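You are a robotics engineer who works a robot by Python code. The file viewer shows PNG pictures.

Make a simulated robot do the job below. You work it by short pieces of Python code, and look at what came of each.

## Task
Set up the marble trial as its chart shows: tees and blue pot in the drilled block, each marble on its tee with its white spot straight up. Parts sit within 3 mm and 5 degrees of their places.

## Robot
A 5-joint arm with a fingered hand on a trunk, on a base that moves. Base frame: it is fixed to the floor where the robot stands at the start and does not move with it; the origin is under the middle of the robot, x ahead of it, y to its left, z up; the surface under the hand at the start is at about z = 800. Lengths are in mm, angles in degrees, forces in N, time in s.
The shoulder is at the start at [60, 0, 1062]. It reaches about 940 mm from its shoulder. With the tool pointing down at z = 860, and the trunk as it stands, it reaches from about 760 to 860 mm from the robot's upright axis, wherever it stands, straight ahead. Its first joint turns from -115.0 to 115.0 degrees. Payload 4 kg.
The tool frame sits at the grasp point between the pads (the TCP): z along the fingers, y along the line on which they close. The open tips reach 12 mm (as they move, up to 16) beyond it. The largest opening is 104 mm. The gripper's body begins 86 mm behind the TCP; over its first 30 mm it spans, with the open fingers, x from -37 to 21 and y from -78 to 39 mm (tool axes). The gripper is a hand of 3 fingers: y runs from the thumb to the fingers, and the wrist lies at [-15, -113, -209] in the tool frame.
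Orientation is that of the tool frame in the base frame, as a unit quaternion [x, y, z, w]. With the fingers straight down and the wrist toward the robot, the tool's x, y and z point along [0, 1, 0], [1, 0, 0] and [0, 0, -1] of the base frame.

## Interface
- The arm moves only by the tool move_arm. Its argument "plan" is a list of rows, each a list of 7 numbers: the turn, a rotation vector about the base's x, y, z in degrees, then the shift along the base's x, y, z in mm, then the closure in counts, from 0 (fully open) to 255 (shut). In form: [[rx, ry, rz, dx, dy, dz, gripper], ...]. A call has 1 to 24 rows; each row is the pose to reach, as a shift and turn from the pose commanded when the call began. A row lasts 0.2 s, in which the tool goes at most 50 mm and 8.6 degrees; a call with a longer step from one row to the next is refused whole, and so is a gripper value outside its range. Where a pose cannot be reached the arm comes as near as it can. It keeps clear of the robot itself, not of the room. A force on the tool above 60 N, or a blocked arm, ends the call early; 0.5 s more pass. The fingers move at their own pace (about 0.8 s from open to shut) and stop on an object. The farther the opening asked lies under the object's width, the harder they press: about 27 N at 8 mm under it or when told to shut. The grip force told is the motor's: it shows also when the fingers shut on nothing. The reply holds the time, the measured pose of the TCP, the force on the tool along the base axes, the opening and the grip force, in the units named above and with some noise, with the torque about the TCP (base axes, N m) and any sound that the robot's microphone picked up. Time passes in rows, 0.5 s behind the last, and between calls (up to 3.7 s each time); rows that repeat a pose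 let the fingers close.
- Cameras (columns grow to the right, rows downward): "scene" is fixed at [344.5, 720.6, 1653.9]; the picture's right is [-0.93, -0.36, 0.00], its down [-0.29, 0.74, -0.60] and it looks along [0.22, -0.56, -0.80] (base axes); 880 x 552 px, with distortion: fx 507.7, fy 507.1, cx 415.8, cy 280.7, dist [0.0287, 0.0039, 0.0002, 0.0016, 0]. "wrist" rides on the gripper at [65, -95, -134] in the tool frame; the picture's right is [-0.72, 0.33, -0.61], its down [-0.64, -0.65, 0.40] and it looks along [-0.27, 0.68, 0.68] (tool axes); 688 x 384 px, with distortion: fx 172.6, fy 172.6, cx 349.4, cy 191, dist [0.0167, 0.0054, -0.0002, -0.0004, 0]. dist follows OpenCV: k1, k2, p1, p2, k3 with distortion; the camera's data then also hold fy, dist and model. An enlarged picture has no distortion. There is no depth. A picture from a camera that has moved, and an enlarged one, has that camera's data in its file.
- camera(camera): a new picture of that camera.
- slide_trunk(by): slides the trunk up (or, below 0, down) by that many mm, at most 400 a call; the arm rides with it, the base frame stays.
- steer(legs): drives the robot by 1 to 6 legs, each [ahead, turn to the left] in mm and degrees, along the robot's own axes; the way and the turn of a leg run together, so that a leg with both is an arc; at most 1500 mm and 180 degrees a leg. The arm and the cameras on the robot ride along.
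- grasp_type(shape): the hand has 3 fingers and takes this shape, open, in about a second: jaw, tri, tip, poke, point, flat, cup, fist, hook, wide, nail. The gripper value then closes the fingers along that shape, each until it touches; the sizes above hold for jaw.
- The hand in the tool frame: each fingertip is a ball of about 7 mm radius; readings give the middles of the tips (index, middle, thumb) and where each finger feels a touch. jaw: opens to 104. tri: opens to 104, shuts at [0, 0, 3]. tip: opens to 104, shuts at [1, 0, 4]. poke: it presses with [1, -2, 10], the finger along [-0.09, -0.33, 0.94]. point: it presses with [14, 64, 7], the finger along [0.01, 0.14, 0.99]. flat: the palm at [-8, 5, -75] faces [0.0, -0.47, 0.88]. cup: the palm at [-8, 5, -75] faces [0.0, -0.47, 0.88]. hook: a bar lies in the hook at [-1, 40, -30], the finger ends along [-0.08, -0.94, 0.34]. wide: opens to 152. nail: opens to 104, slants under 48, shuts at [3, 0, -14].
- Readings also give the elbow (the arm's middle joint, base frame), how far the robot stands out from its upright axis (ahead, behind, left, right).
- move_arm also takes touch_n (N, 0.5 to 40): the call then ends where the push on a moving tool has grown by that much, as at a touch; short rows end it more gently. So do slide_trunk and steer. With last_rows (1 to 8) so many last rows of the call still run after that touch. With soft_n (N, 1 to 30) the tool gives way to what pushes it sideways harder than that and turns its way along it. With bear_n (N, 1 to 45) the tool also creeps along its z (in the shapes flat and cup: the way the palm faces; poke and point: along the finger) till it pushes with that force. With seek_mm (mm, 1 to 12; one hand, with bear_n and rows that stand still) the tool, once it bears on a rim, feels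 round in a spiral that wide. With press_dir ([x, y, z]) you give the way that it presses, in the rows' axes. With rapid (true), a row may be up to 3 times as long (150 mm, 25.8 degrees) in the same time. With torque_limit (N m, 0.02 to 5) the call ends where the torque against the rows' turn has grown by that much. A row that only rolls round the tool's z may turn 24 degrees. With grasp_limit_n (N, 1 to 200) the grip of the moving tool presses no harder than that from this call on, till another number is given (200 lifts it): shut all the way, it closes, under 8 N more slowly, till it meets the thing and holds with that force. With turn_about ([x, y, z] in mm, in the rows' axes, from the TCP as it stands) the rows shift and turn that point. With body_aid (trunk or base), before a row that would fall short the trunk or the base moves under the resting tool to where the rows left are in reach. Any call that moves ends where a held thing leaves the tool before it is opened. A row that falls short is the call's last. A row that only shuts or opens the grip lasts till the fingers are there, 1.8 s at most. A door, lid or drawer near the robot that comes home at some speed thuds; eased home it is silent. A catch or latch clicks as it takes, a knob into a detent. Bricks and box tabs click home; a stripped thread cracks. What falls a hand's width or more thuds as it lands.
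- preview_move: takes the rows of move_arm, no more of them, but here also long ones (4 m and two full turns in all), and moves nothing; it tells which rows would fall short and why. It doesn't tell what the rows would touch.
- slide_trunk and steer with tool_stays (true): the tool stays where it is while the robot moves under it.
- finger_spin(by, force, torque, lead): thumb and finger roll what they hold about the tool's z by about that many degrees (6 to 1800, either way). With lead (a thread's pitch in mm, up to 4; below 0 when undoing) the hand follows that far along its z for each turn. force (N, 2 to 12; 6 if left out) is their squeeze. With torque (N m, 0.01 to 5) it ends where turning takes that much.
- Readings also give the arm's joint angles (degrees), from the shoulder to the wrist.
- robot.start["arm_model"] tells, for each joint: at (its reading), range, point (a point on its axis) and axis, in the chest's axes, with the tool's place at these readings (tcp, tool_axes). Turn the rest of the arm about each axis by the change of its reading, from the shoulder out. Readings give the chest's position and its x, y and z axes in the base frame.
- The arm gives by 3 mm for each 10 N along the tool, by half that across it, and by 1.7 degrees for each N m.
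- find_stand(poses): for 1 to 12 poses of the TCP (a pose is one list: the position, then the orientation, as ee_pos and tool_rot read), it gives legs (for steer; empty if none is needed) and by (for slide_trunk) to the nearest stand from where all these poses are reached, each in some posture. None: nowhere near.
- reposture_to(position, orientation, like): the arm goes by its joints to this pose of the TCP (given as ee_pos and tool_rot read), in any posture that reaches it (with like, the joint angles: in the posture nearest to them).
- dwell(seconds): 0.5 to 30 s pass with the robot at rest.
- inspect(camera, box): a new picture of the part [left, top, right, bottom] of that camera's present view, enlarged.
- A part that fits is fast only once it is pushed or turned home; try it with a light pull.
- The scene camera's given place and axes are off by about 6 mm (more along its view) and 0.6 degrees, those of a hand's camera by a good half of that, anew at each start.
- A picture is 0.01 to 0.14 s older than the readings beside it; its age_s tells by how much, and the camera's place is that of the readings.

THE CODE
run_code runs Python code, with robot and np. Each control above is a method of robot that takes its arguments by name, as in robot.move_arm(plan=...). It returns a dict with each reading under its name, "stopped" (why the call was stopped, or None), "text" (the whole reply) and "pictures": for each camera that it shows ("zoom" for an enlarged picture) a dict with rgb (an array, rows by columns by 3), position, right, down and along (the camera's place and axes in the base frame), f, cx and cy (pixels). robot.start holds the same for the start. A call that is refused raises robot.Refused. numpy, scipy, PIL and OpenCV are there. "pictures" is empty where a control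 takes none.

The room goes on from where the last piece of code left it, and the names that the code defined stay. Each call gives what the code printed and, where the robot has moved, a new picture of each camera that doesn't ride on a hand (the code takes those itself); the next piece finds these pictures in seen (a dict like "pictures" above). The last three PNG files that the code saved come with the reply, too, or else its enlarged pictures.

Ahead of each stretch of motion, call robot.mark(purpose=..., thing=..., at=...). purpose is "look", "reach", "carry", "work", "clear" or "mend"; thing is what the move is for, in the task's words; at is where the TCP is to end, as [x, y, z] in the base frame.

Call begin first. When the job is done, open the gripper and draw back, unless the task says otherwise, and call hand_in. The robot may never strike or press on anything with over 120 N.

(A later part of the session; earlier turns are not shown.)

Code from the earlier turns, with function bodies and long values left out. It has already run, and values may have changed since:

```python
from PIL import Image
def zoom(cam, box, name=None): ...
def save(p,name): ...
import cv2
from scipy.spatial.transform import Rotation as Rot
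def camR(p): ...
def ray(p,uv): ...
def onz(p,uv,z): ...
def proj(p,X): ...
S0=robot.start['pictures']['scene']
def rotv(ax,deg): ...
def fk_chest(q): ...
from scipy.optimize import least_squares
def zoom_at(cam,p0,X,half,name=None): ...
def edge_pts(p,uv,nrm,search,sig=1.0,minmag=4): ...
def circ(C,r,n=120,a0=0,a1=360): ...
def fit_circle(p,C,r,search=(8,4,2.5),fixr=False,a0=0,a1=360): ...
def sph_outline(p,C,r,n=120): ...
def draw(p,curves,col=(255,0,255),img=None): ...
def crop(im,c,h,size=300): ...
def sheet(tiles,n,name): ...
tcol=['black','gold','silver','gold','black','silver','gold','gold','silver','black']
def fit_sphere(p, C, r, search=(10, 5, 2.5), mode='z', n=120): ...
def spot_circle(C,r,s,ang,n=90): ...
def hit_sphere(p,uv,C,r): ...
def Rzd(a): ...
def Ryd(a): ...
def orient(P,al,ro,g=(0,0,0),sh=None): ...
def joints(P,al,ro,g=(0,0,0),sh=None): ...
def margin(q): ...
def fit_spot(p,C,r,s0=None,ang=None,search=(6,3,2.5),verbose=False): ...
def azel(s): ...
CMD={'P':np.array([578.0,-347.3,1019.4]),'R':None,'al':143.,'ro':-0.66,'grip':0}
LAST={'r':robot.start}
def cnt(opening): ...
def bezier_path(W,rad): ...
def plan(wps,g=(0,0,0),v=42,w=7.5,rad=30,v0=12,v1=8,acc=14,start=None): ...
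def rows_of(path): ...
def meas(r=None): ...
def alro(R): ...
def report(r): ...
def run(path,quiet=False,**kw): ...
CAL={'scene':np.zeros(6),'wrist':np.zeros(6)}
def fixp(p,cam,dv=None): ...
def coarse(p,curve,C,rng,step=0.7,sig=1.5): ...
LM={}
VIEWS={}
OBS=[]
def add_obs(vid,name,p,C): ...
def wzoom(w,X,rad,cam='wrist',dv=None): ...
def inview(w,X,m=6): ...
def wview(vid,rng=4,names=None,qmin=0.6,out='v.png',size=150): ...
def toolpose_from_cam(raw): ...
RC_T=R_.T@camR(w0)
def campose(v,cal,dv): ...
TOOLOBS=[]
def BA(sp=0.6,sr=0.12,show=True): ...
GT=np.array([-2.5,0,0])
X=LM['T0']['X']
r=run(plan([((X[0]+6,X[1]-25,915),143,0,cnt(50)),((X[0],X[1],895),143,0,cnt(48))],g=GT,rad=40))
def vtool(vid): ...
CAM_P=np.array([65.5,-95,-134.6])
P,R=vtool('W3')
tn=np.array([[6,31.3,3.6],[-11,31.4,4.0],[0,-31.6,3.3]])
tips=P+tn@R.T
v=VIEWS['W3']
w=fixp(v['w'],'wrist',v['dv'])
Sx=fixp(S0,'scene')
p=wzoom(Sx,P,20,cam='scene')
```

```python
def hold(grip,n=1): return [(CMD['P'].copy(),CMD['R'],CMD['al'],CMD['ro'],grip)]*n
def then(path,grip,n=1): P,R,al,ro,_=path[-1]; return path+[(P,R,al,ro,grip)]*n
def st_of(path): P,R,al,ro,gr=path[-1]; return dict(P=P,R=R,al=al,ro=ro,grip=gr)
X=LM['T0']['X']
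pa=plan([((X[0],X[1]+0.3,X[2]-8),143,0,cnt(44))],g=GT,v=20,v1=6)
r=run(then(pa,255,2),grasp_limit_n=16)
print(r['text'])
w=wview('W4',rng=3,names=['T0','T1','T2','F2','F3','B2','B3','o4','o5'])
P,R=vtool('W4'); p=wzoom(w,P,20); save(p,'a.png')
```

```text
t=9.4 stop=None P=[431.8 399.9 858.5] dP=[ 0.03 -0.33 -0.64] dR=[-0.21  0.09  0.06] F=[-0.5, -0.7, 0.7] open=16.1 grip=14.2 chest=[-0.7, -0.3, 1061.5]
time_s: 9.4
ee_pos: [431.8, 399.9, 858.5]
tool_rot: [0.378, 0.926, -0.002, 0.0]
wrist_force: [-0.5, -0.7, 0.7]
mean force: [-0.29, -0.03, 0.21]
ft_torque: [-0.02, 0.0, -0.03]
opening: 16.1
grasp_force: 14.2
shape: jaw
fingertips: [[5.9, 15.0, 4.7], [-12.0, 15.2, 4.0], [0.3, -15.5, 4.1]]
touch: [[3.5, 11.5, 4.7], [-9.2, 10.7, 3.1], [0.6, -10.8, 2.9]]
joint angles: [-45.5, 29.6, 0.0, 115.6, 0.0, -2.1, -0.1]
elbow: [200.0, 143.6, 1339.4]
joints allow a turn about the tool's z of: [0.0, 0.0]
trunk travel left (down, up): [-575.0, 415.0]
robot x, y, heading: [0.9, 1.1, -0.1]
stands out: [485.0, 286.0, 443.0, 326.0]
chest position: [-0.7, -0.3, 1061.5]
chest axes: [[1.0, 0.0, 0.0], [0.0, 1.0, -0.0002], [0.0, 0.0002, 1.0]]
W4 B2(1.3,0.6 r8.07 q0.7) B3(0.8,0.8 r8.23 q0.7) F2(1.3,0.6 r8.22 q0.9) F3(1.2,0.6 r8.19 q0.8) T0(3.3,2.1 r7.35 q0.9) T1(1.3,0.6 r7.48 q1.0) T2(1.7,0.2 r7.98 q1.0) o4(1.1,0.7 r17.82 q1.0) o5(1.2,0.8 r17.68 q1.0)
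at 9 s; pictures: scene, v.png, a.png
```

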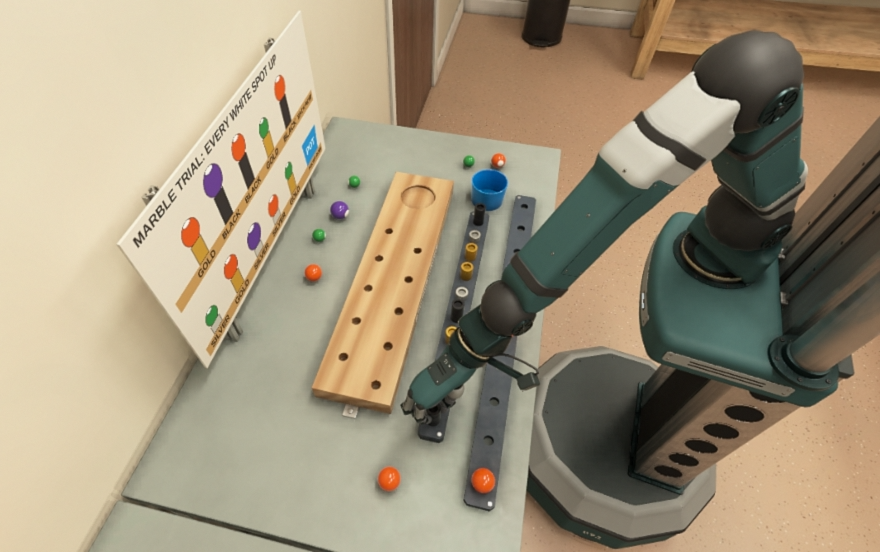

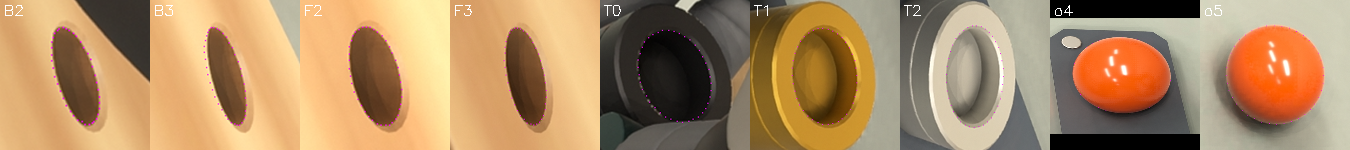

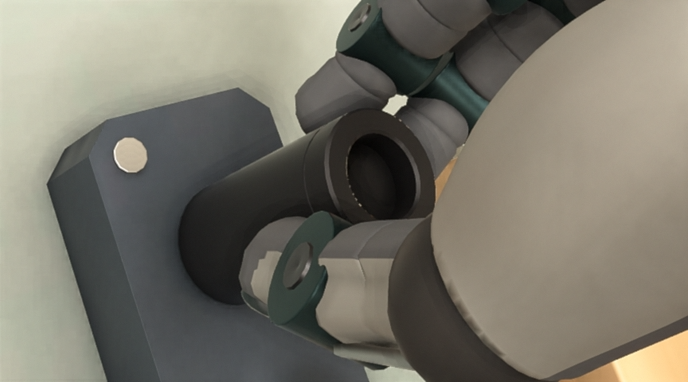

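```python
OBS[:]=[o for o in OBS if not(o[0]=='W4' and o[1]=='T0')]
BA()
LM['T0']['gone']=True
X=LM['T0']['X']; H=LM['B2']['X']; print(X,H)
robot.mark(purpose='carry',thing='black tee',at=[float(H[0]),float(H[1]),float(H[2]+40)])
z0=CMD['P'][2]
pa=plan([((X[0],X[1]+0.3,z0+58),143,0,255),((H[0],H[1],z0+58),143,0,255),((H[0],H[1],z0+44),143,0,255)],g=GT,rad=[26,40],v0=6,v1=5,acc=10)
print([np.round(p[0]) for p in pa])
r=run(pa); print(r['fingertips'],r.get('touch'))
w=wview('W5',rng=3)
P,R=vtool('W5'); p=wzoom(w,P-[0,0,22],35); save(p,'a.png')
Sx=fixp(S0,'scene'); p=wzoom(Sx,P-[0,0,22],20,cam='scene'); save(p,'b.png')
```

```text
scene [ 1.72  1.8   9.47 -0.06  0.16  0.42] [3.21 2.83 4.33 0.11 0.15 0.19] 
wrist [ 0.31 -1.96 -0.16  0.26 -0.13  0.12] [2.15 2.08 2.54 0.16 0.15 0.15]
W0 [-0.24 -0.12  0.   -0.02  0.04 -0.  ] rms 0.17
W1 [0.19 0.55 0.3  0.03 0.01 0.05] rms 0.15
W2 [ 0.61 -0.54  0.32 -0.01 -0.01 -0.08] rms 0.12
W3 [ 0.11  0.47 -0.36  0.06  0.06  0.06] rms 0.10
W4 [-0.7  -0.33 -0.23 -0.   -0.06 -0.02] rms 0.10
S rms 0.06 sd X0 [2.76 2.51 3.24]
[433.83 398.59 867.62] [632.12 275.62 837.02]
[array([432., 400., 869.]), array([432., 400., 887.]), array([438., 397., 911.]), array([467., 379., 917.]), array([500., 359., 917.]), array([532., 339., 917.]), array([565., 319., 917.]), array([594., 301., 917.]), array([616., 288., 916.]), array([629., 279., 911.]), array([631., 278., 903.])]
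t=12.1 stop=None P=[631.5 278.3 904.1] dP=[0.42 0.4  0.96] dR=[-0.1   0.06  0.07] F=[0.1, -0.2, -0.6] open=16.1 grip=15.8 chest=[-0.6, -0.4, 1061.5]
[[5.8, 13.2, 3.6], [-12.0, 15.2, 4.0], [0.3, -15.5, 4.1]] [[3.5, 11.4, 4.3], [-8.5, 10.8, 3.9], [-1.3, -11.3, 2.3]]
W5 B1(0.3,1.1 r8.36 q1.0) B2(0.3,1.0 r8.30 q0.8) B3(0.3,1.0 r8.34 q1.0) B4(0.4,0.9 r8.31 q1.0) F1(0.3,1.1 r8.34 q1.0) F2(0.3,1.0 r8.33 q0.9) F3(0.4,1.0 r8.33 q1.0) g1(0.2,0.7 r14.23 q0.7) g2(0.4,0.8 r14.38 q0.8) p1(0.0,1.0 r20.79 q0.8)
at 12 s; pictures: scene, v.png, a.png, b.png
```

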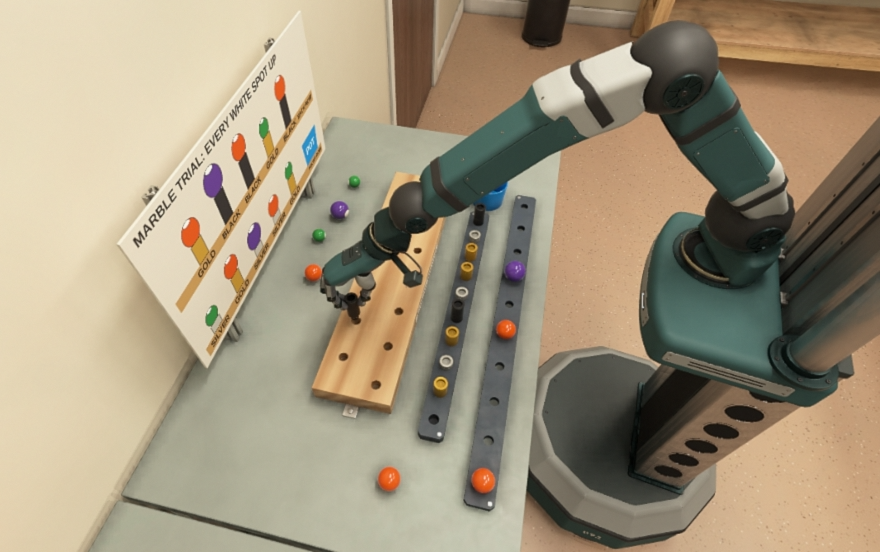

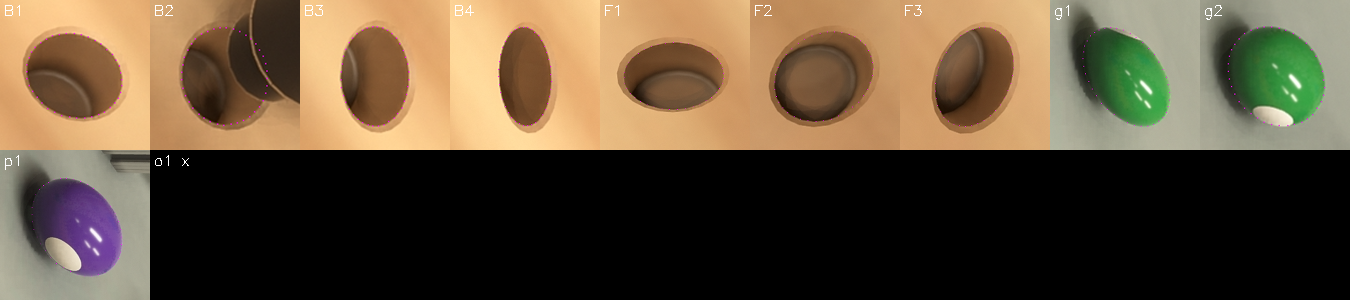

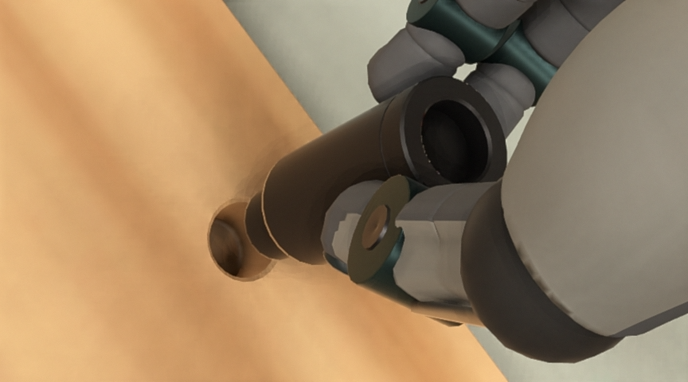

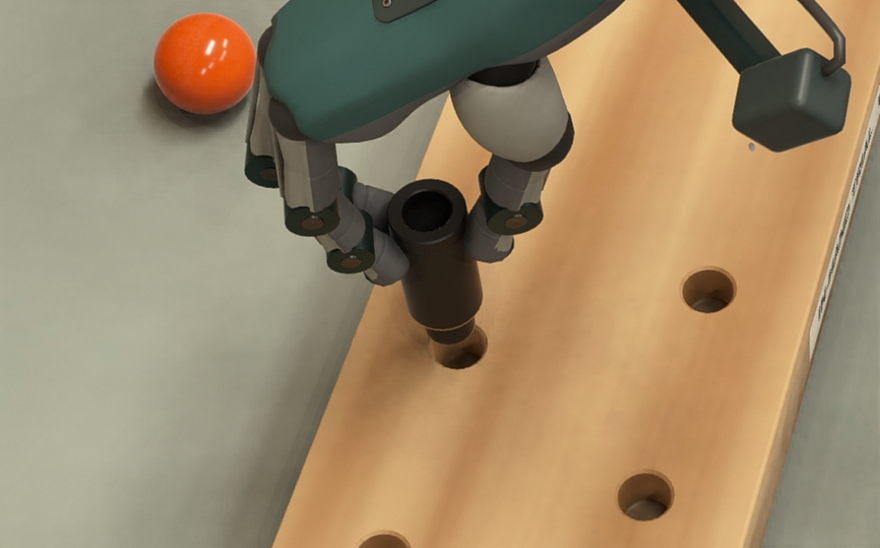

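```python
OBS[:]=[o for o in OBS if not(o[0]=='W5' and o[1]=='B2')]
BA(show=False); print(VIEWS['W5']['dv'][1])
def basis(a):
    a=np.array(a,float)/np.linalg.norm(a); e1=np.cross([0,1.,0],a); e1/=np.linalg.norm(e1); return e1,np.cross(a,e1),a
def arc(C,a,r,o,side,n=30,span=80):
    e1,e2,a=basis(a); d=o-C; t0=np.arctan2(d@e2,d@e1)+(np.pi if side=='far' else 0)
    t=t0+np.radians(np.linspace(-span,span,n)); return C+r*(np.cos(t)[:,None]*e1+np.sin(t)[:,None]*e2)
def sil(C0,C1,r,o,sg,n=20):
    e1,e2,a=basis(C1-C0); d=o-C0; D=np.hypot(d@e1,d@e2); t=np.arctan2(d@e2,d@e1)+sg*np.arccos(r/D)
    return np.linspace(C0,C1,n)+r*(np.cos(t)*e1+np.sin(t)*e2)
TD=dict(rb=11.75,ri=7.55,rp=7.9,lp=15.,black=47.,gold=31.,silver=15.)
def tee_curves(x,o,h,d,peg=True):
    B=x[:3]; a=np.array([x[3],x[4],100.]); a/=np.linalg.norm(a); T=B+a*h
    cv=[arc(T,a,d['ri'],o,'far',40,175),arc(T-a*.3,a,d['rb']-.15,o,'far',24,80),sil(B+a,T-a,d['rb'],o,1),sil(B+a,T-a,d['rb'],o,-1),arc(B+a*.3,a,d['rb']-.15,o,'near',30,80)]
    if peg: cv.append(arc(B-a*d['lp'],a,d['rp'],o,'near',20,65))
    return cv
def fit_model(pics,curves,x0,prior,search=(10,6,3,2.5),fs=0.5):
    x=np.array(x0,float); x0=x.copy()
    for s in search:
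        dat=[]
        for p in pics:
            L=[]
            for c in curves(x,p):
                uv=proj(p,c); tg=np.gradient(uv,axis=0); n=np.c_[tg[:,1],-tg[:,0]]; n/=np.linalg.norm(n,axis=1)[:,None]+1e-9
                E,ok=edge_pts(p,uv,n,s,minmag=2.5); L.append((E,n,ok))
            dat.append(L)
        def f(y):
            res=[]
            for p,L in zip(pics,dat):
                for c,(E,n,ok) in zip(curves(y,p),L): res.append(((proj(p,c)-E)*n).sum(1)[ok])
            return np.r_[np.concatenate(res)/max(fs,s/6),(y-x0)/prior]
        so=least_squares(f,x,loss='cauchy',f_scale=1.0); x=so.x
    res=f(x)[:-len(x)]*max(fs,s/6); tot=sum(len(ok) for L in dat for _,_,ok in L)
    return x,float((np.abs(res)<1).sum()/tot)
def showfit(pics,curves,x,C,rad,name,size=420,extra=[]):
    tiles=[]
    for p in pics:
        im=crop(np.asarray(p['rgb']).astype(np.uint8),proj(p,C)[0],(h:=np.ptp(proj(p,sph_outline(p,C,rad)),axis=0).max()/2),size); c0=proj(p,C)[0]
        for col,cs in (((255,0,255),curves(x,p)),((0,255,255),extra)):
            for c in cs:
                for u,v in (proj(p,c)-c0)*size/(2*h)+size/2: cv2.circle(im,(int(round(u)),int(round(v))),0,col,-1)
        tiles.append(im)
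    if name: sheet(tiles,len(tiles),name)
    return tiles
v=VIEWS['W5']; w=fixp(v['w'],'wrist',v['dv']); P,R=vtool('W5'); Sx=fixp(S0,'scene')
pw=wzoom(w,P-[0,0,22],35,dv=v['dv']); ps=wzoom(Sx,P-[0,0,22],20,cam='scene')
cf=lambda x,p: tee_curves(x,p['position'],x[5],dict(rb=x[6],ri=x[7],rp=x[8],lp=x[9]))
B0=P+R@GT+[0,0,9-47]
x,q=fit_model([pw,ps],cf,np.r_[B0,0,0,47,11.75,7.55,7.5,15],np.array([3,3,3,4,4,2,.3,.3,1,3]),search=(14,10,6,3,2.5))
print(x,q,'hole',LM['B2']['X'],'tool',P)
showfit([pw,ps],cf,x,x[:3]+[0,0,14],40,'a.png',650,extra=[circ(LM['B2']['X'],8.3,50)]);
```

```text
[-0.15 -0.55 -0.11 -0.02  0.    0.  ]
[634.55 277.21 864.97   0.68   1.31  47.83  12.02   7.45   7.77  14.96] 0.7954545454545454 hole [632.6  277.03 836.97] tool [632.04 278.26 904.79]
at 12 s; pictures: a.png
```

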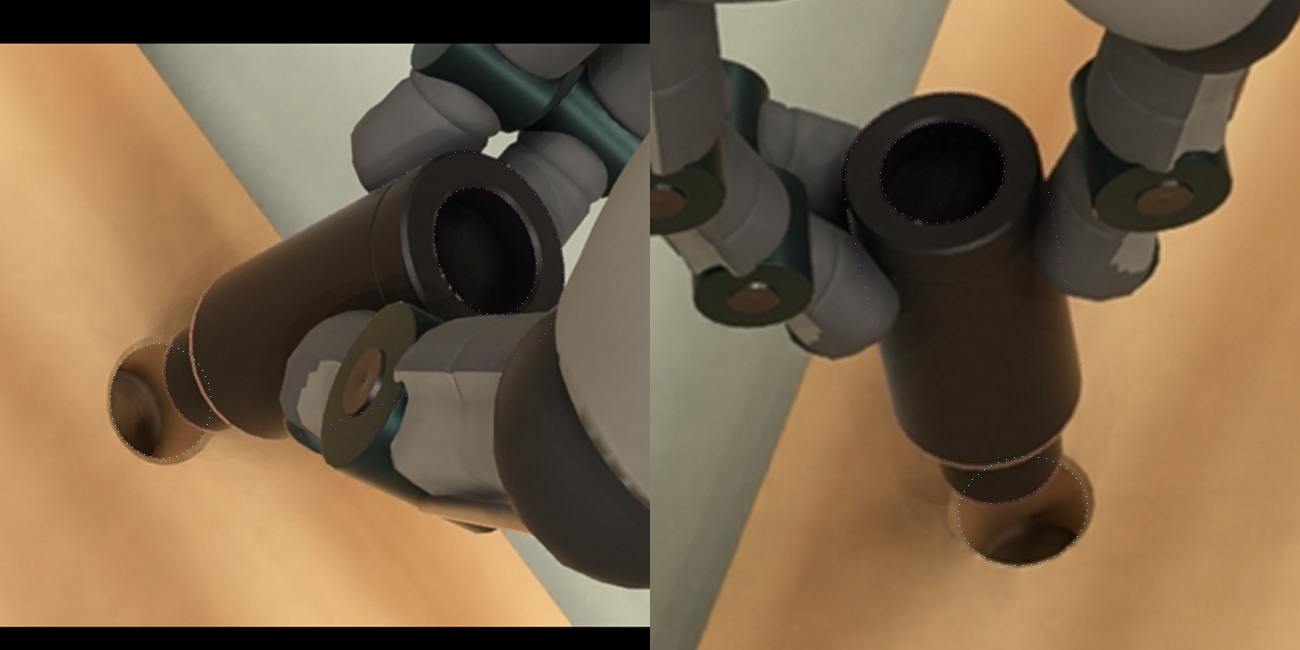

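```python
TD.update(rb=12.,ri=7.5,rp=7.8,lp=15.,black=48.,gold=32.,silver=16.)
for k in LM:
    if k[0]=='T': LM[k]['r']=7.55
def here(g=GT): return CMD['P']+CMD['R']@g
H=LM['B2']['X']; tip=x[:3]-15*np.array([x[3],x[4],100])/100
d=H-tip; c=here()
pa=plan([(c+[d[0],d[1],-7],143,0,255),(c+[d[0],d[1],-27.3],143,0,255)],g=GT,v=5,v0=5,v1=3,rad=3)
r=run(pa,touch_n=9); print(r['text'][:400])
w=wview('W6',rng=3,names=['B1','B3','B4','F1','F2','F3'],out=None); BA(show=False)
v=VIEWS['W6']; w=fixp(v['w'],'wrist',v['dv']); P,R=vtool('W6'); Sx=fixp(S0,'scene')
pw=wzoom(w,P-[0,0,22],35,dv=v['dv']); ps=wzoom(Sx,P-[0,0,22],20,cam='scene')
cf=lambda x,p: tee_curves(x,p['position'],48,TD,peg=False)
x,q=fit_model([pw,ps],cf,np.r_[H[:2],838,0,0],np.array([3,3,3,4,4]))
print(x,q,'hole',LM['B2']['X'],'tool',P)
showfit([pw,ps],cf,x,x[:3]+[0,0,20],36,'a.png',450);
```

```text
t=13.6 stop=None P=[629.7 279.6 877.7] dP=[0.46 1.69 1.86] dR=[-0.1   0.06 -0.  ] F=[-0.1, -0.6, 0.3] open=16.2 grip=16.6 chest=[-0.7, -0.4, 1061.6]
time_s: 13.6
ee_pos: [629.7, 279.6, 877.7]
tool_rot: [0.54, 0.842, -0.001, 0.0]
wrist_force: [-0.1, -0.6, 0.3]
ft_torque: [-0.01, 0.0, 0.01]
opening: 16.2
grasp_force: 16.6
shape: jaw
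fingertips: [[5.8, 13.2, 3.6], [-11.1, 15.4, 3.2], [0.3, -15.5, 4.1]]
touch: [[2.8, 10.9, 3.9], [-9.6, 11.4, 3.3], [-1.2, -10.4, 3.4]]
joint angles: [-24.7, 38.2, 0.0, 95.7, 0.0, 9.2, 0.1]
elbow: [278.9, 100.4, 1305.
W6 B1(-1.0,-0.4 r8.36 q1.0) B3(-0.9,-0.0 r8.32 q1.0) B4(-0.8,0.1 r8.27 q1.0) F1(-0.8,-0.5 r8.33 q1.0) F2(-0.7,-0.4 r8.32 q0.9) F3(-0.6,-0.2 r8.32 q1.0)
[632.42 277.3  838.1    0.52   2.33] 0.6865671641791045 hole [632.11 276.96 837.07] tool [630.49 278.55 877.5 ]
at 14 s; pictures: scene, a.png
```

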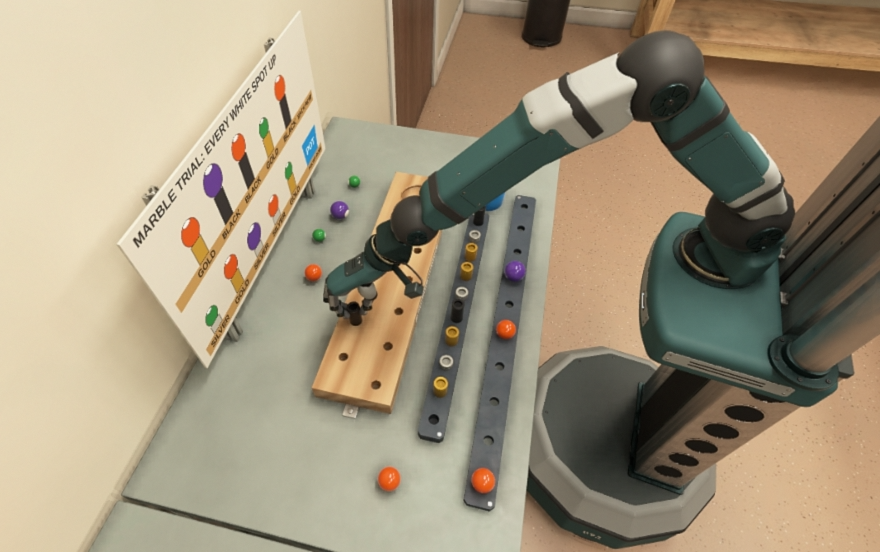

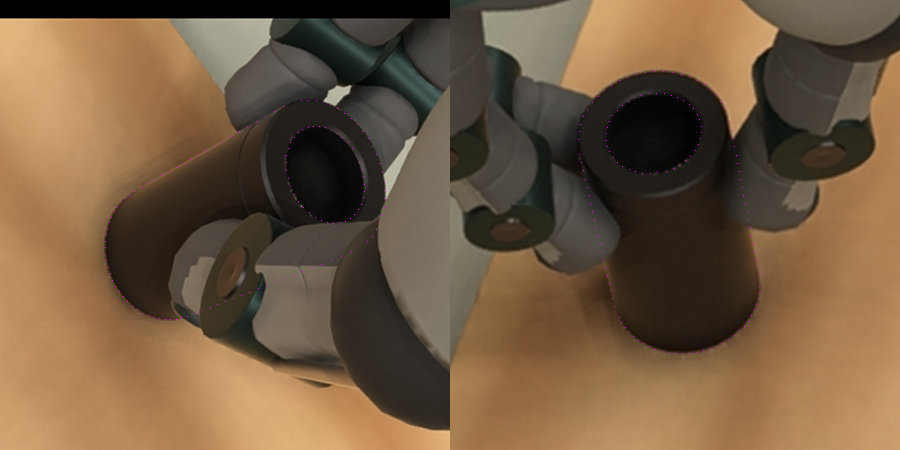

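```python
GT=np.array([-2.1,1.7,0]); ZB=838.; NV=[7]; PLACED={}
def nv(): NV[0]+=1; return 'W%d'%NV[0]
def mark(purpose,thing,at): robot.mark(purpose=purpose,thing=thing,at=[round(float(a),1) for a in at])
def release_tee(i,hole):
    col=tcol[i]; top=ZB+TD[col]; c=here(GT); tgt=np.array([c[0],c[1],top+20])
    mark('clear',col+' tee',tgt)
    pa=hold(cnt(44),2); pa+=plan([(tgt,143,0,cnt(44))],g=GT,v=25,v1=14,start=st_of(pa))
    r=run(pa); LM[hole]['gone']=True
    H=LM[hole]['X']; LM['t'+hole]=dict(t='c',X=np.array([H[0],H[1],top]),r=7.55); PLACED[hole]=col
    return r
def pick_tee(i,zs):
    col=tcol[i]; X=LM['T%d'%i]['X']; zg=X[2]-(2.0 if col=='silver' else 8); c=here(GT)
    mark('reach',col+' tee',[X[0],X[1],zg])
    d=X[:2]-c[:2]; d/=np.linalg.norm(d)
    wp=[]
    if zs>c[2]+4: wp.append((np.r_[c[:2]+d*12,zs],143,0,cnt(44)))
    wp+=[(np.r_[X[:2],max(zs-8,X[2]+42)],143,0,cnt(44)),(np.r_[X[:2],zg],143,0,cnt(44))]
    pa=plan(wp,g=GT,rad=[15,32][-len(wp)+1:],v1=5)
    r=run(then(pa,255,2),grasp_limit_n=16); LM['T%d'%i]['gone']=True
    print('touch',r.get('touch')); return r
release_tee(0,'B2')
w=wview(nv(),rng=3); BA(show=False); print(LM['tB2']['X'],LM['B2']['X'])
pick_tee(1,906)
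P,R=meas(); w=fixp(robot.camera(camera='wrist')['pictures']['wrist'],'wrist'); save(wzoom(w,P,20),'a.png')
```

```text
t=15.7 stop=None P=[629.  277.5 906.9] dP=[-0.24 -0.41  0.9 ] dR=[ 0. -0. -0.] F=[0.0, 0.0, -0.1] open=42.6 grip=0.1 chest=[-0.7, -0.4, 1061.5]
W8 B1(-0.2,-0.4 r8.37 q1.0) B3(-0.1,-0.3 r8.34 q1.0) B4(-0.0,-0.3 r8.31 q1.0) F1(-0.1,-0.5 r8.34 q1.0) F2(-0.1,-0.4 r8.33 q0.9) F3(-0.0,-0.4 r8.34 q1.0) g1(-0.4,0.1 r14.21 q0.7) g2(-0.3,-0.1 r14.36 q0.8) p1(-0.4,0.1 r20.78 q0.8) tB2(-0.4,-0.0 r7.42 q1.0)
[631.91 276.98 885.85] [632.03 276.63 837.13]
t=19.3 stop=None P=[437.  348.3 843.9] dP=[-0.48  0.07  0.34] dR=[ 0.26  0.01 -0.29] F=[0.1, -0.2, -0.1] open=17.1 grip=11.4 chest=[-0.7, -0.3, 1061.5]
touch [[2.7, 11.7, 4.3], [-8.6, 13.5, 3.4], [-1.8, -9.7, 2.2]]
at 19 s; pictures: scene, v.png, a.png
```

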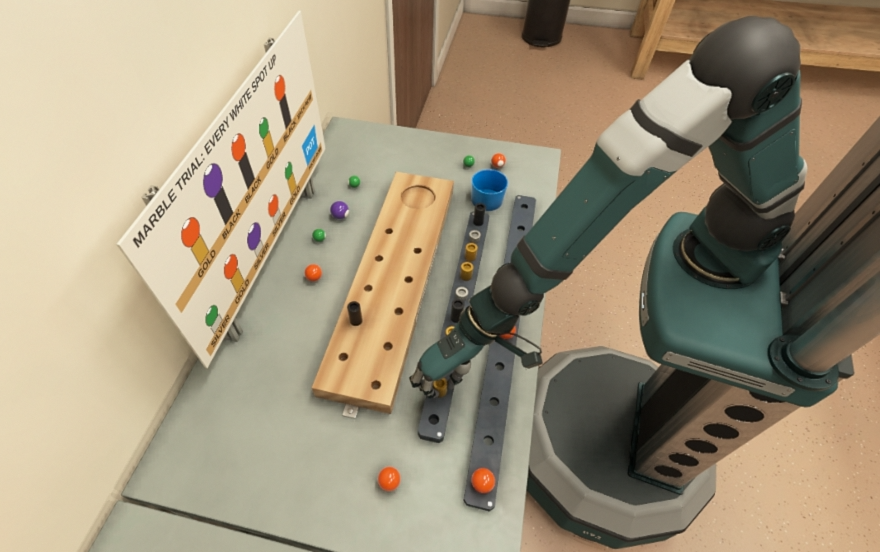

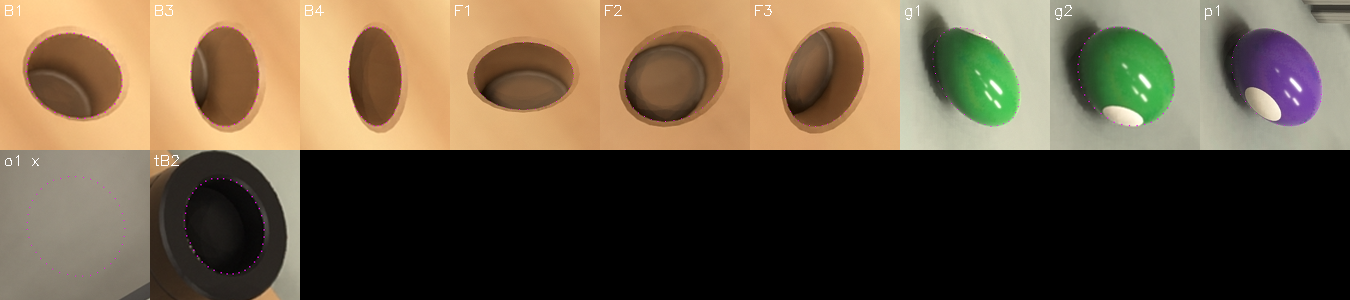

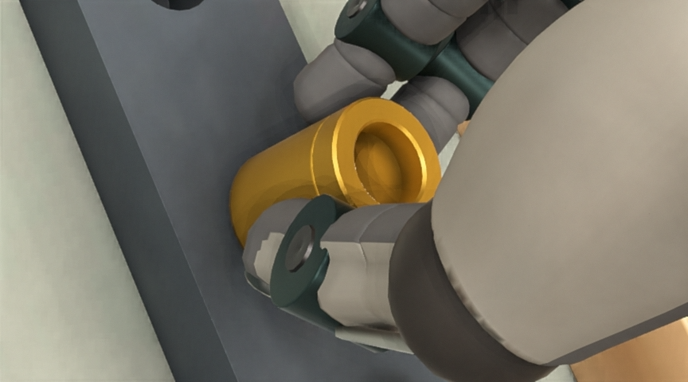

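```python
def vrefine(vid,sp=0.8,sr=0.12):
    v=VIEWS[vid]; L=[(k,d) for a,k,d in OBS if a==vid]
    if not L: return
    X=np.array([LM[k]['X'] for k,d in L]); D=np.array([d for k,d in L]); sg=np.array([0.5 if LM[k]['t']=='s' else 0.2 for k,d in L])
    def f(x):
        o,R=campose(v,CAL['wrist'],x); dist=np.linalg.norm(X-o,axis=1)
        return np.r_[(np.cross(D@R.T,X-o)/(sg*np.clip(dist/250,.7,3))[:,None]).ravel(),x/[sp,sp,sp,sr,sr,sr]]
    v['dv']=(v['dv'][0],least_squares(f,np.zeros(6),loss='soft_l1',f_scale=2).x)
def look(excl=(),out=None,rng=3):
    vid=nv(); wview(vid,rng=rng,names=[k for k in LM if k not in excl],out=out); vrefine(vid)
    v=VIEWS[vid]; return vid,fixp(v['w'],'wrist',v['dv']),v['dv']
def carry_tee(i,hole,zclear=0):
    col=tcol[i]; X=LM['T%d'%i]['X']; H=LM[hole]['X']; c=here(GT); z0=c[2]; base0=X[2]-TD[col]
    zh=z0+(ZB+15+9-base0); zt=max(zh+12,z0+zclear+15+8-base0)
    mark('carry',col+' tee',[H[0],H[1],zh-24])
    pa=plan([(np.r_[c[:2],zt],143,0,255),(np.r_[H[:2],zt],143,0,255),(np.r_[H[:2],zh],143,0,255)],g=GT,rad=[26,min(40,zt-zh+20)],v0=6,v1=5,acc=10)
    run(pa); return measure_tee(i,hole,np.r_[H[:2],ZB+24],True)
def measure_tee(i,hole,B0,peg,name='a.png'):
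    col=tcol[i]; h=TD[col]; vid,w,dv=look(excl=[hole]); P,R=vtool(vid); Sx=fixp(S0,'scene')
    if peg: B0=P+R@GT+[0,0,(2 if col=='silver' else 8)-h]
    pw=wzoom(w,B0+[0,0,h/2-8],35,dv=dv); ps=wzoom(Sx,B0+[0,0,h/2-8],20,cam='scene')
    cf=lambda x,p: tee_curves(x,p['position'],h,TD,peg=peg)
    x,q=fit_model([pw,ps],cf,np.r_[B0,0,0],np.array([3,3,3,4,4]))
    tip=x[:3]-15*np.array([x[3],x[4],100])/100
    print('tee base',x[:3],'tilt%',x[3:],'q %.2f'%q,'tip-hole',tip-LM[hole]['X'],'in tool',R.T@(x[:3]+(h-8)*np.array([x[3],x[4],100])/100-P))
    showfit([pw,ps],cf,x,x[:3]+[0,0,h/2-8],h/2+20,name,380,extra=[circ(LM[hole]['X'],8.3,50)])
    return x
def insert_tee(i,hole,x):
    H=LM[hole]['X']; tip=x[:3]-12*np.array([x[3],x[4],100])/100; d=H-tip; c=here(GT); dz=x[2]-ZB+0.6
    pa=plan([(c+[d[0],d[1],-4],143,0,255),(c+[d[0],d[1],-dz],143,0,255)],g=GT,v=5,v0=5,v1=3,rad=3)
    r=run(pa,touch_n=10)
    return r,measure_tee(i,hole,np.r_[H[:2],ZB],False,'b.png')
x=carry_tee(1,'B1')
```

```text
t=21.5 stop=None P=[618.8 354.1 886.4] dP=[-0.66 -0.85  0.4 ] dR=[-0.06 -0.1  -0.01] F=[-0.6, -0.4, -1.3] open=17.0 grip=10.9 chest=[-0.6, -0.3, 1061.5]
W9 B3(-0.5,-0.1 r8.31 q1.0) F1(-0.6,0.1 r8.35 q1.0) F2(-0.6,-0.0 r8.35 q1.0) g2(-0.5,-0.1 r14.42 q0.8) o1(-0.2,-0.2 r17.65 q0.9) o5(-0.7,0.0 r17.73 q0.8) tB2(-0.5,-0.0 r7.43 q1.0)
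tee base [622.49 353.34 861.4 ] tilt% [ 3.34 -1.61] q 0.69 tip-hole [-0.02 -0.45  9.28] in tool [-3.    2.7   0.72]
at 22 s; pictures: scene, a.png
```

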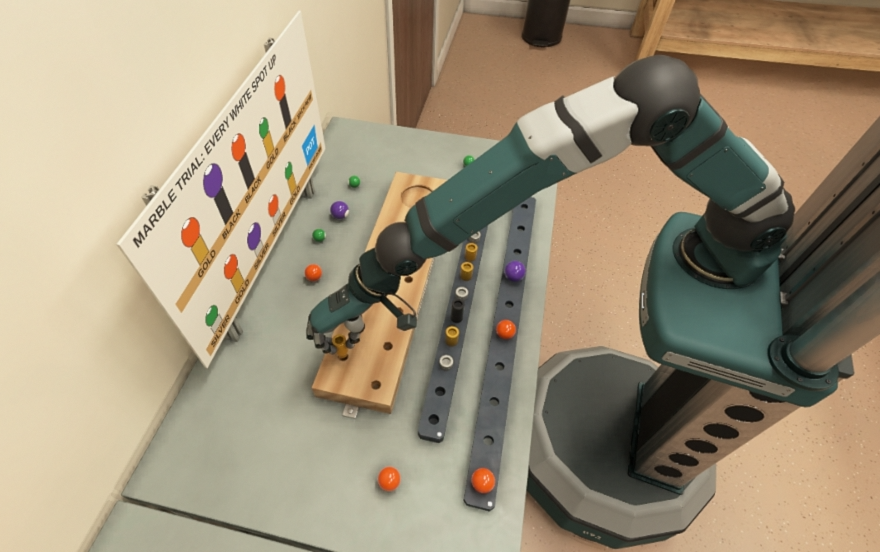

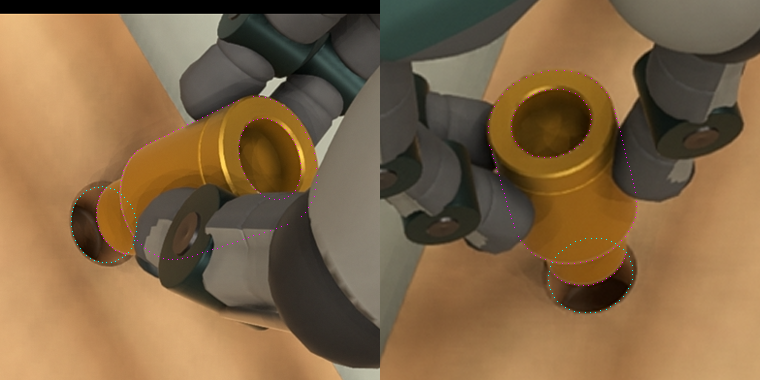

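```python
r,x=insert_tee(1,'B1',x)
if not r['stopped'] and x[2]<ZB+1.5:
    release_tee(1,'B1'); look()
    pick_tee(2,890)
    P,R=meas(); w=fixp(robot.camera(camera='wrist')['pictures']['wrist'],'wrist'); save(wzoom(w,P,20),'a.png')
```

```text
t=22.9 stop=None P=[618.9 355.5 862.7] dP=[-0.48  0.05  0.7 ] dR=[ 0.04 -0.16 -0.05] F=[-0.9, -0.1, 1.5] open=17.0 grip=11.7 chest=[-0.9, -0.4, 1061.6]
W10 B3(-1.5,0.3 r8.23 q1.0) F1(-1.0,-0.8 r8.29 q1.0) F2(-1.0,-0.4 r8.29 q1.0) g2(-3.2,1.3 r14.33 q0.8) o1(-2.5,0.4 r17.52 q0.9) o5(-0.6,-1.6 r17.61 q0.6) tB2(-1.9,0.2 r7.33 q1.0)
tee base [622.91 354.19 837.94] tilt% [ 2.45 -1.22] q 0.68 tip-hole [  0.54   0.35 -14.18] in tool [-2.95  2.61  0.49]
t=25.0 stop=None P=[618.2 354.9 890.4] dP=[-1.18 -0.55  0.4 ] dR=[ 0.04 -0.16 -0.05] F=[0.1, -0.1, 0.1] open=43.6 grip=0.1 chest=[-0.7, -0.4, 1061.5]
W11 B3(-1.8,0.5 r8.28 q1.0) F1(-1.4,0.1 r8.31 q1.0) F2(-1.5,0.2 r8.31 q1.0) g2(-3.0,1.1 r14.35 q0.8) o1(-2.4,0.5 r17.56 q0.9) o5(-1.1,-0.3 r17.68 q0.9) tB2(-1.9,0.5 r7.38 q1.0) tB1(-1.5,-0.2 r7.42 q1.0)
t=28.7 stop=None P=[443.1 296.8 835.8] dP=[-1.11  0.04  2.12] dR=[-0.1   0.05  0.1 ] F=[-0.2, 0.6, 1.1] open=16.6 grip=11.4 chest=[-0.7, -0.4, 1061.5]
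touch [[2.7, 7.9, 4.0], [-10.0, 9.1, 4.0], [-1.2, -12.0, 4.1]]
at 29 s; pictures: scene, b.png, a.png
```

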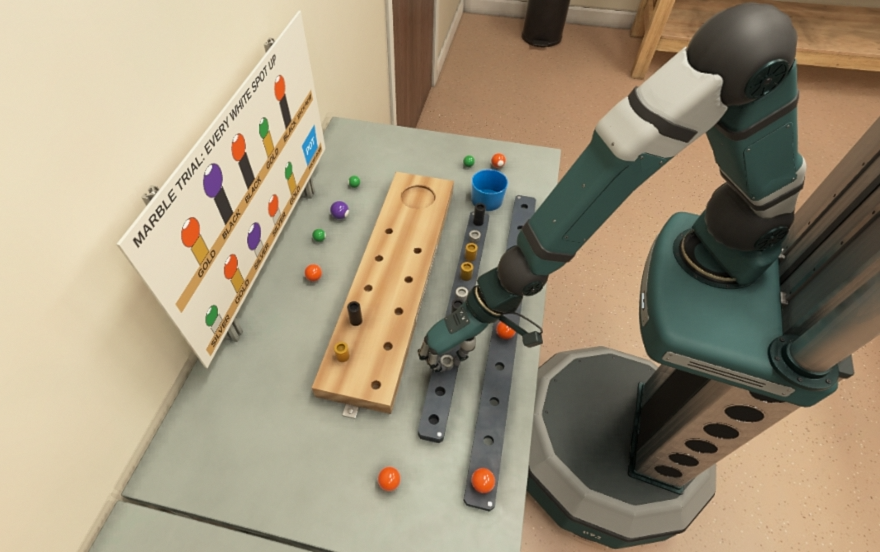

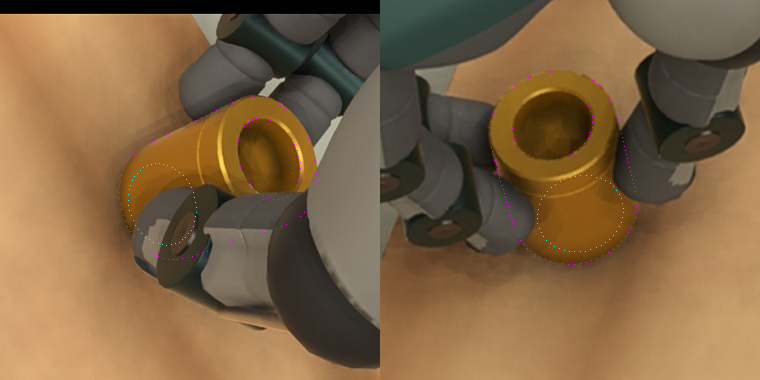

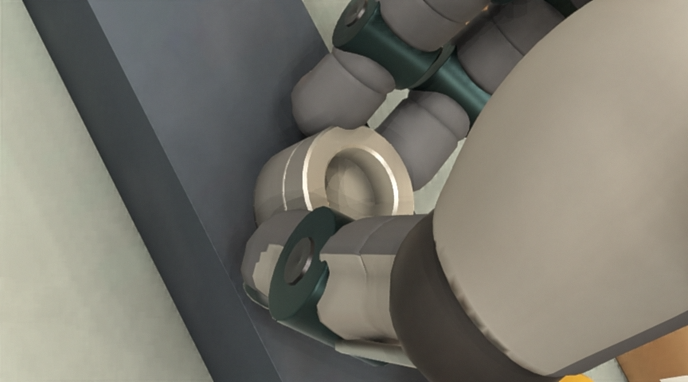

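```python
x=carry_tee(2,'F1'); print(LAST['r'].get('touch'))
```

```text
t=30.8 stop=None P=[542.2 383.9 874.3] dP=[-0.73 -0.27 -1.7 ] dR=[-0.15 -0.05  0.02] F=[-0.4, -0.3, -1.2] open=15.0 grip=10.9 chest=[-0.8, -0.4, 1061.5]
W12 B3(-0.6,1.6 r8.17 q0.8) F2(-0.3,1.0 r8.30 q1.0) F3(-0.3,1.4 r8.25 q0.8) g2(-1.5,2.2 r14.34 q0.8) o1(-0.6,1.3 r17.45 q0.7) o5(0.1,-0.4 r17.63 q1.0) tB2(-1.1,1.4 r7.26 q1.0)
tee base [545.18 381.13 858.21] tilt% [1.09 0.44] q 0.65 tip-hole [-0.53 -2.45  6.09] in tool [-3.01  0.09  8.64]
[[2.9, 7.7, 4.3], [-10.0, 10.1, 5.3], [-1.3, -12.0, 4.6]]
at 31 s; pictures: scene, a.png
```

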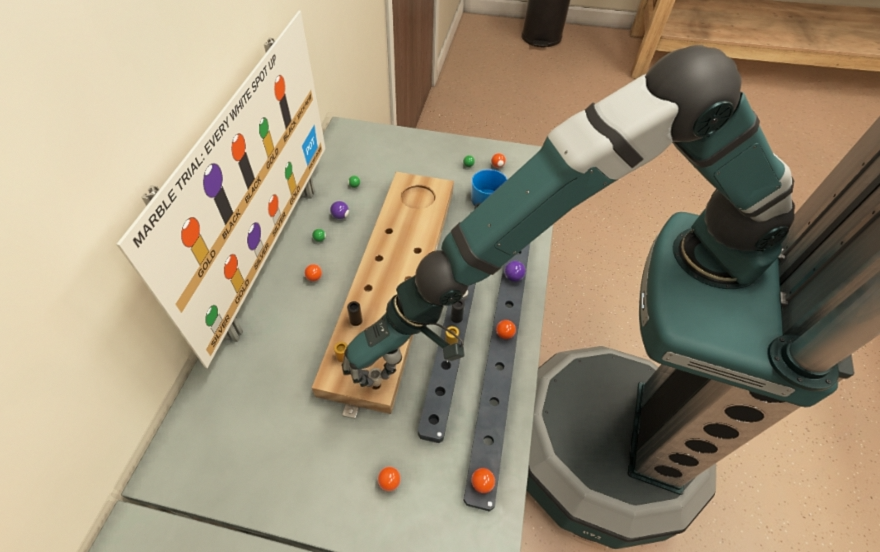

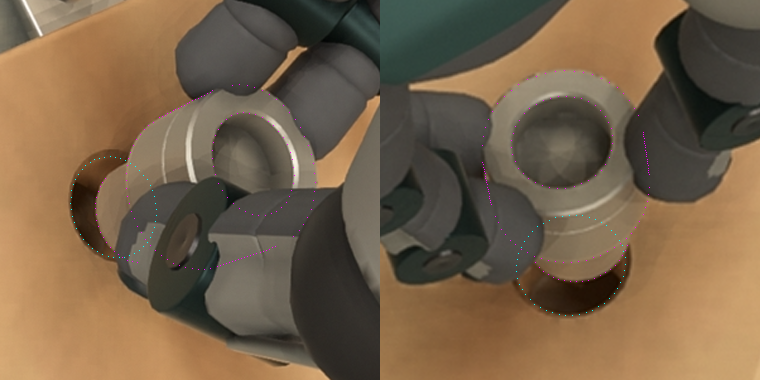

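```python
def insert_tee(i,hole,x):
    H=LM[hole]['X']; tip=x[:3]-12*np.array([x[3],x[4],100])/100; d=H-tip; c=here(GT)
    e=vtool('W%d'%NV[0])[0]-CMD['P']; dz=x[2]-ZB+0.3+np.clip(1.0-e[2],0,2.5)
    pa=plan([(c+[d[0],d[1],-3],143,0,255),(c+[d[0],d[1],-dz],143,0,255)],g=GT,v=5,v0=5,v1=3,rad=2)
    r=run(pa,touch_n=10)
    return r,measure_tee(i,hole,np.r_[H[:2],ZB],False,'b.png')
def pick_tee(i,zs):
    col=tcol[i]; X=LM['T%d'%i]['X']; zg=X[2]-(3.5 if col=='silver' else 8); c=here(GT)
    mark('reach',col+' tee',[X[0],X[1],zg])
    d=X[:2]-c[:2]; d/=np.linalg.norm(d)
    wp=[]
    if zs>c[2]+4: wp.append((np.r_[c[:2]+d*12,zs],143,0,cnt(44)))
    wp+=[(np.r_[X[:2],max(zs-8,X[2]+42)],143,0,cnt(44)),(np.r_[X[:2],zg],143,0,cnt(44))]
    pa=plan(wp,g=GT,rad=[15,32][-len(wp)+1:],v1=5)
    r=run(then(pa,255,3),grasp_limit_n=16); LM['T%d'%i]['gone']=True
    print('touch',r.get('touch')); return r
def cycle(i,hole,x,j,hole2,zs,zclear=0):
    r,x=insert_tee(i,hole,x)
    if r['stopped'] or x[2]>ZB+2: print('NOT SEATED'); return x
    release_tee(i,hole); look()
    if j is None: return x
    r=pick_tee(j,zs)
    if r['stopped'] or not 12<r['opening']<22 or len(r.get('touch',[]))<3: print('GRASP?'); return x
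    look(excl=[])
    return carry_tee(j,hole2,zclear)
x=cycle(2,'F1',x,3,'F2',880)
```

```text
t=32.3 stop=None P=[543.  386.9 853.6] dP=[-0.42  0.3   0.26] dR=[ 0.1  -0.05 -0.08] F=[0.1, 0.5, 2.1] open=15.2 grip=12.0 chest=[-0.8, -0.4, 1061.6]
W13 B3(0.6,-1.4 r8.26 q0.8) F2(0.2,-1.2 r8.37 q1.0) g2(0.3,-0.9 r14.42 q0.8) o5(-0.5,-0.3 r17.84 q1.0) tB2(0.8,-1.7 r7.13 q0.7)
tee base [545.45 384.08 837.77] tilt% [-0.07 -0.56] q 0.58 tip-hole [ -0.09   0.64 -14.35] in tool [-3.16 -0.16  8.45]
t=34.3 stop=None P=[542.8 387.1 874.1] dP=[-0.62  0.5   0.1 ] dR=[ 0.15  0.05 -0.08] F=[-0.4, 0.5, -0.2] open=43.6 grip=0.0 chest=[-0.7, -0.3, 1061.5]
W14 B3(0.5,0.2 r8.23 q0.8) F2(0.3,0.4 r8.36 q1.0) g2(0.1,0.4 r14.40 q0.8) o1(0.9,0.1 r17.57 q0.7) o5(0.1,0.7 r17.76 q1.0) tB2(0.6,0.4 r7.33 q1.0) tF1(0.0,1.1 r7.47 q1.0)
t=37.7 stop=None P=[451.7 246.  842.2] dP=[ 0.79  0.58 -1.35] dR=[-0.21 -0.14  0.26] F=[-0.4, 0.2, 0.2] open=17.2 grip=11.8 chest=[-0.6, -0.3, 1061.5]
touch [[3.9, 9.5, 4.3], [-9.0, 11.2, 4.2], [-0.9, -11.4, 2.4]]
W15 F2(1.7,0.4 r8.26 q0.9) F4(1.7,-0.6 r8.21 q0.8) F5(1.6,-1.0 r8.21 q0.7) T4(1.0,-0.4 r7.46 q1.0) T5(0.8,-0.6 r7.49 q1.0) T6(1.0,-1.0 r7.43 q1.0) o3(0.3,-0.1 r17.85 q0.6) o5(1.1,1.4 r17.77 q1.0) tB1(2.7,0.5 r7.24 q0.7) tF1(1.2,1.1 r7.35 q1.0)
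t=39.7 stop=None P=[551.2 308.5 883.8] dP=[-1.82  1.47 -2.2 ] dR=[-0.1   0.06  0.09] F=[0.7, 0.0, 0.4] open=17.6 grip=10.9 chest=[-0.7, -0.3, 1061.5]
W16 B3(-0.4,0.4 r8.27 q1.0) B4(-0.2,0.3 r8.23 q0.9) B5(0.3,0.1 r7.97 q0.7) F3(-0.7,0.4 r8.34 q1.0) F4(-0.4,0.3 r8.31 q1.0) g1(0.4,0.1 r14.22 q0.8) p1(0.2,0.4 r20.83 q0.9) o5(-1.3,-0.4 r17.69 q1.0) tB1(-0.9,0.3 r7.38 q0.8) tF1(-1.4,0.6 r7.48 q1.0)
tee base [554.28 305.4  861.89] tilt% [ 0.86 -0.64] q 0.63 tip-hole [-1.4  -0.59  9.77] in tool [-2.6   0.18 -1.52]
at 40 s; pictures: scene, b.png, a.png
```

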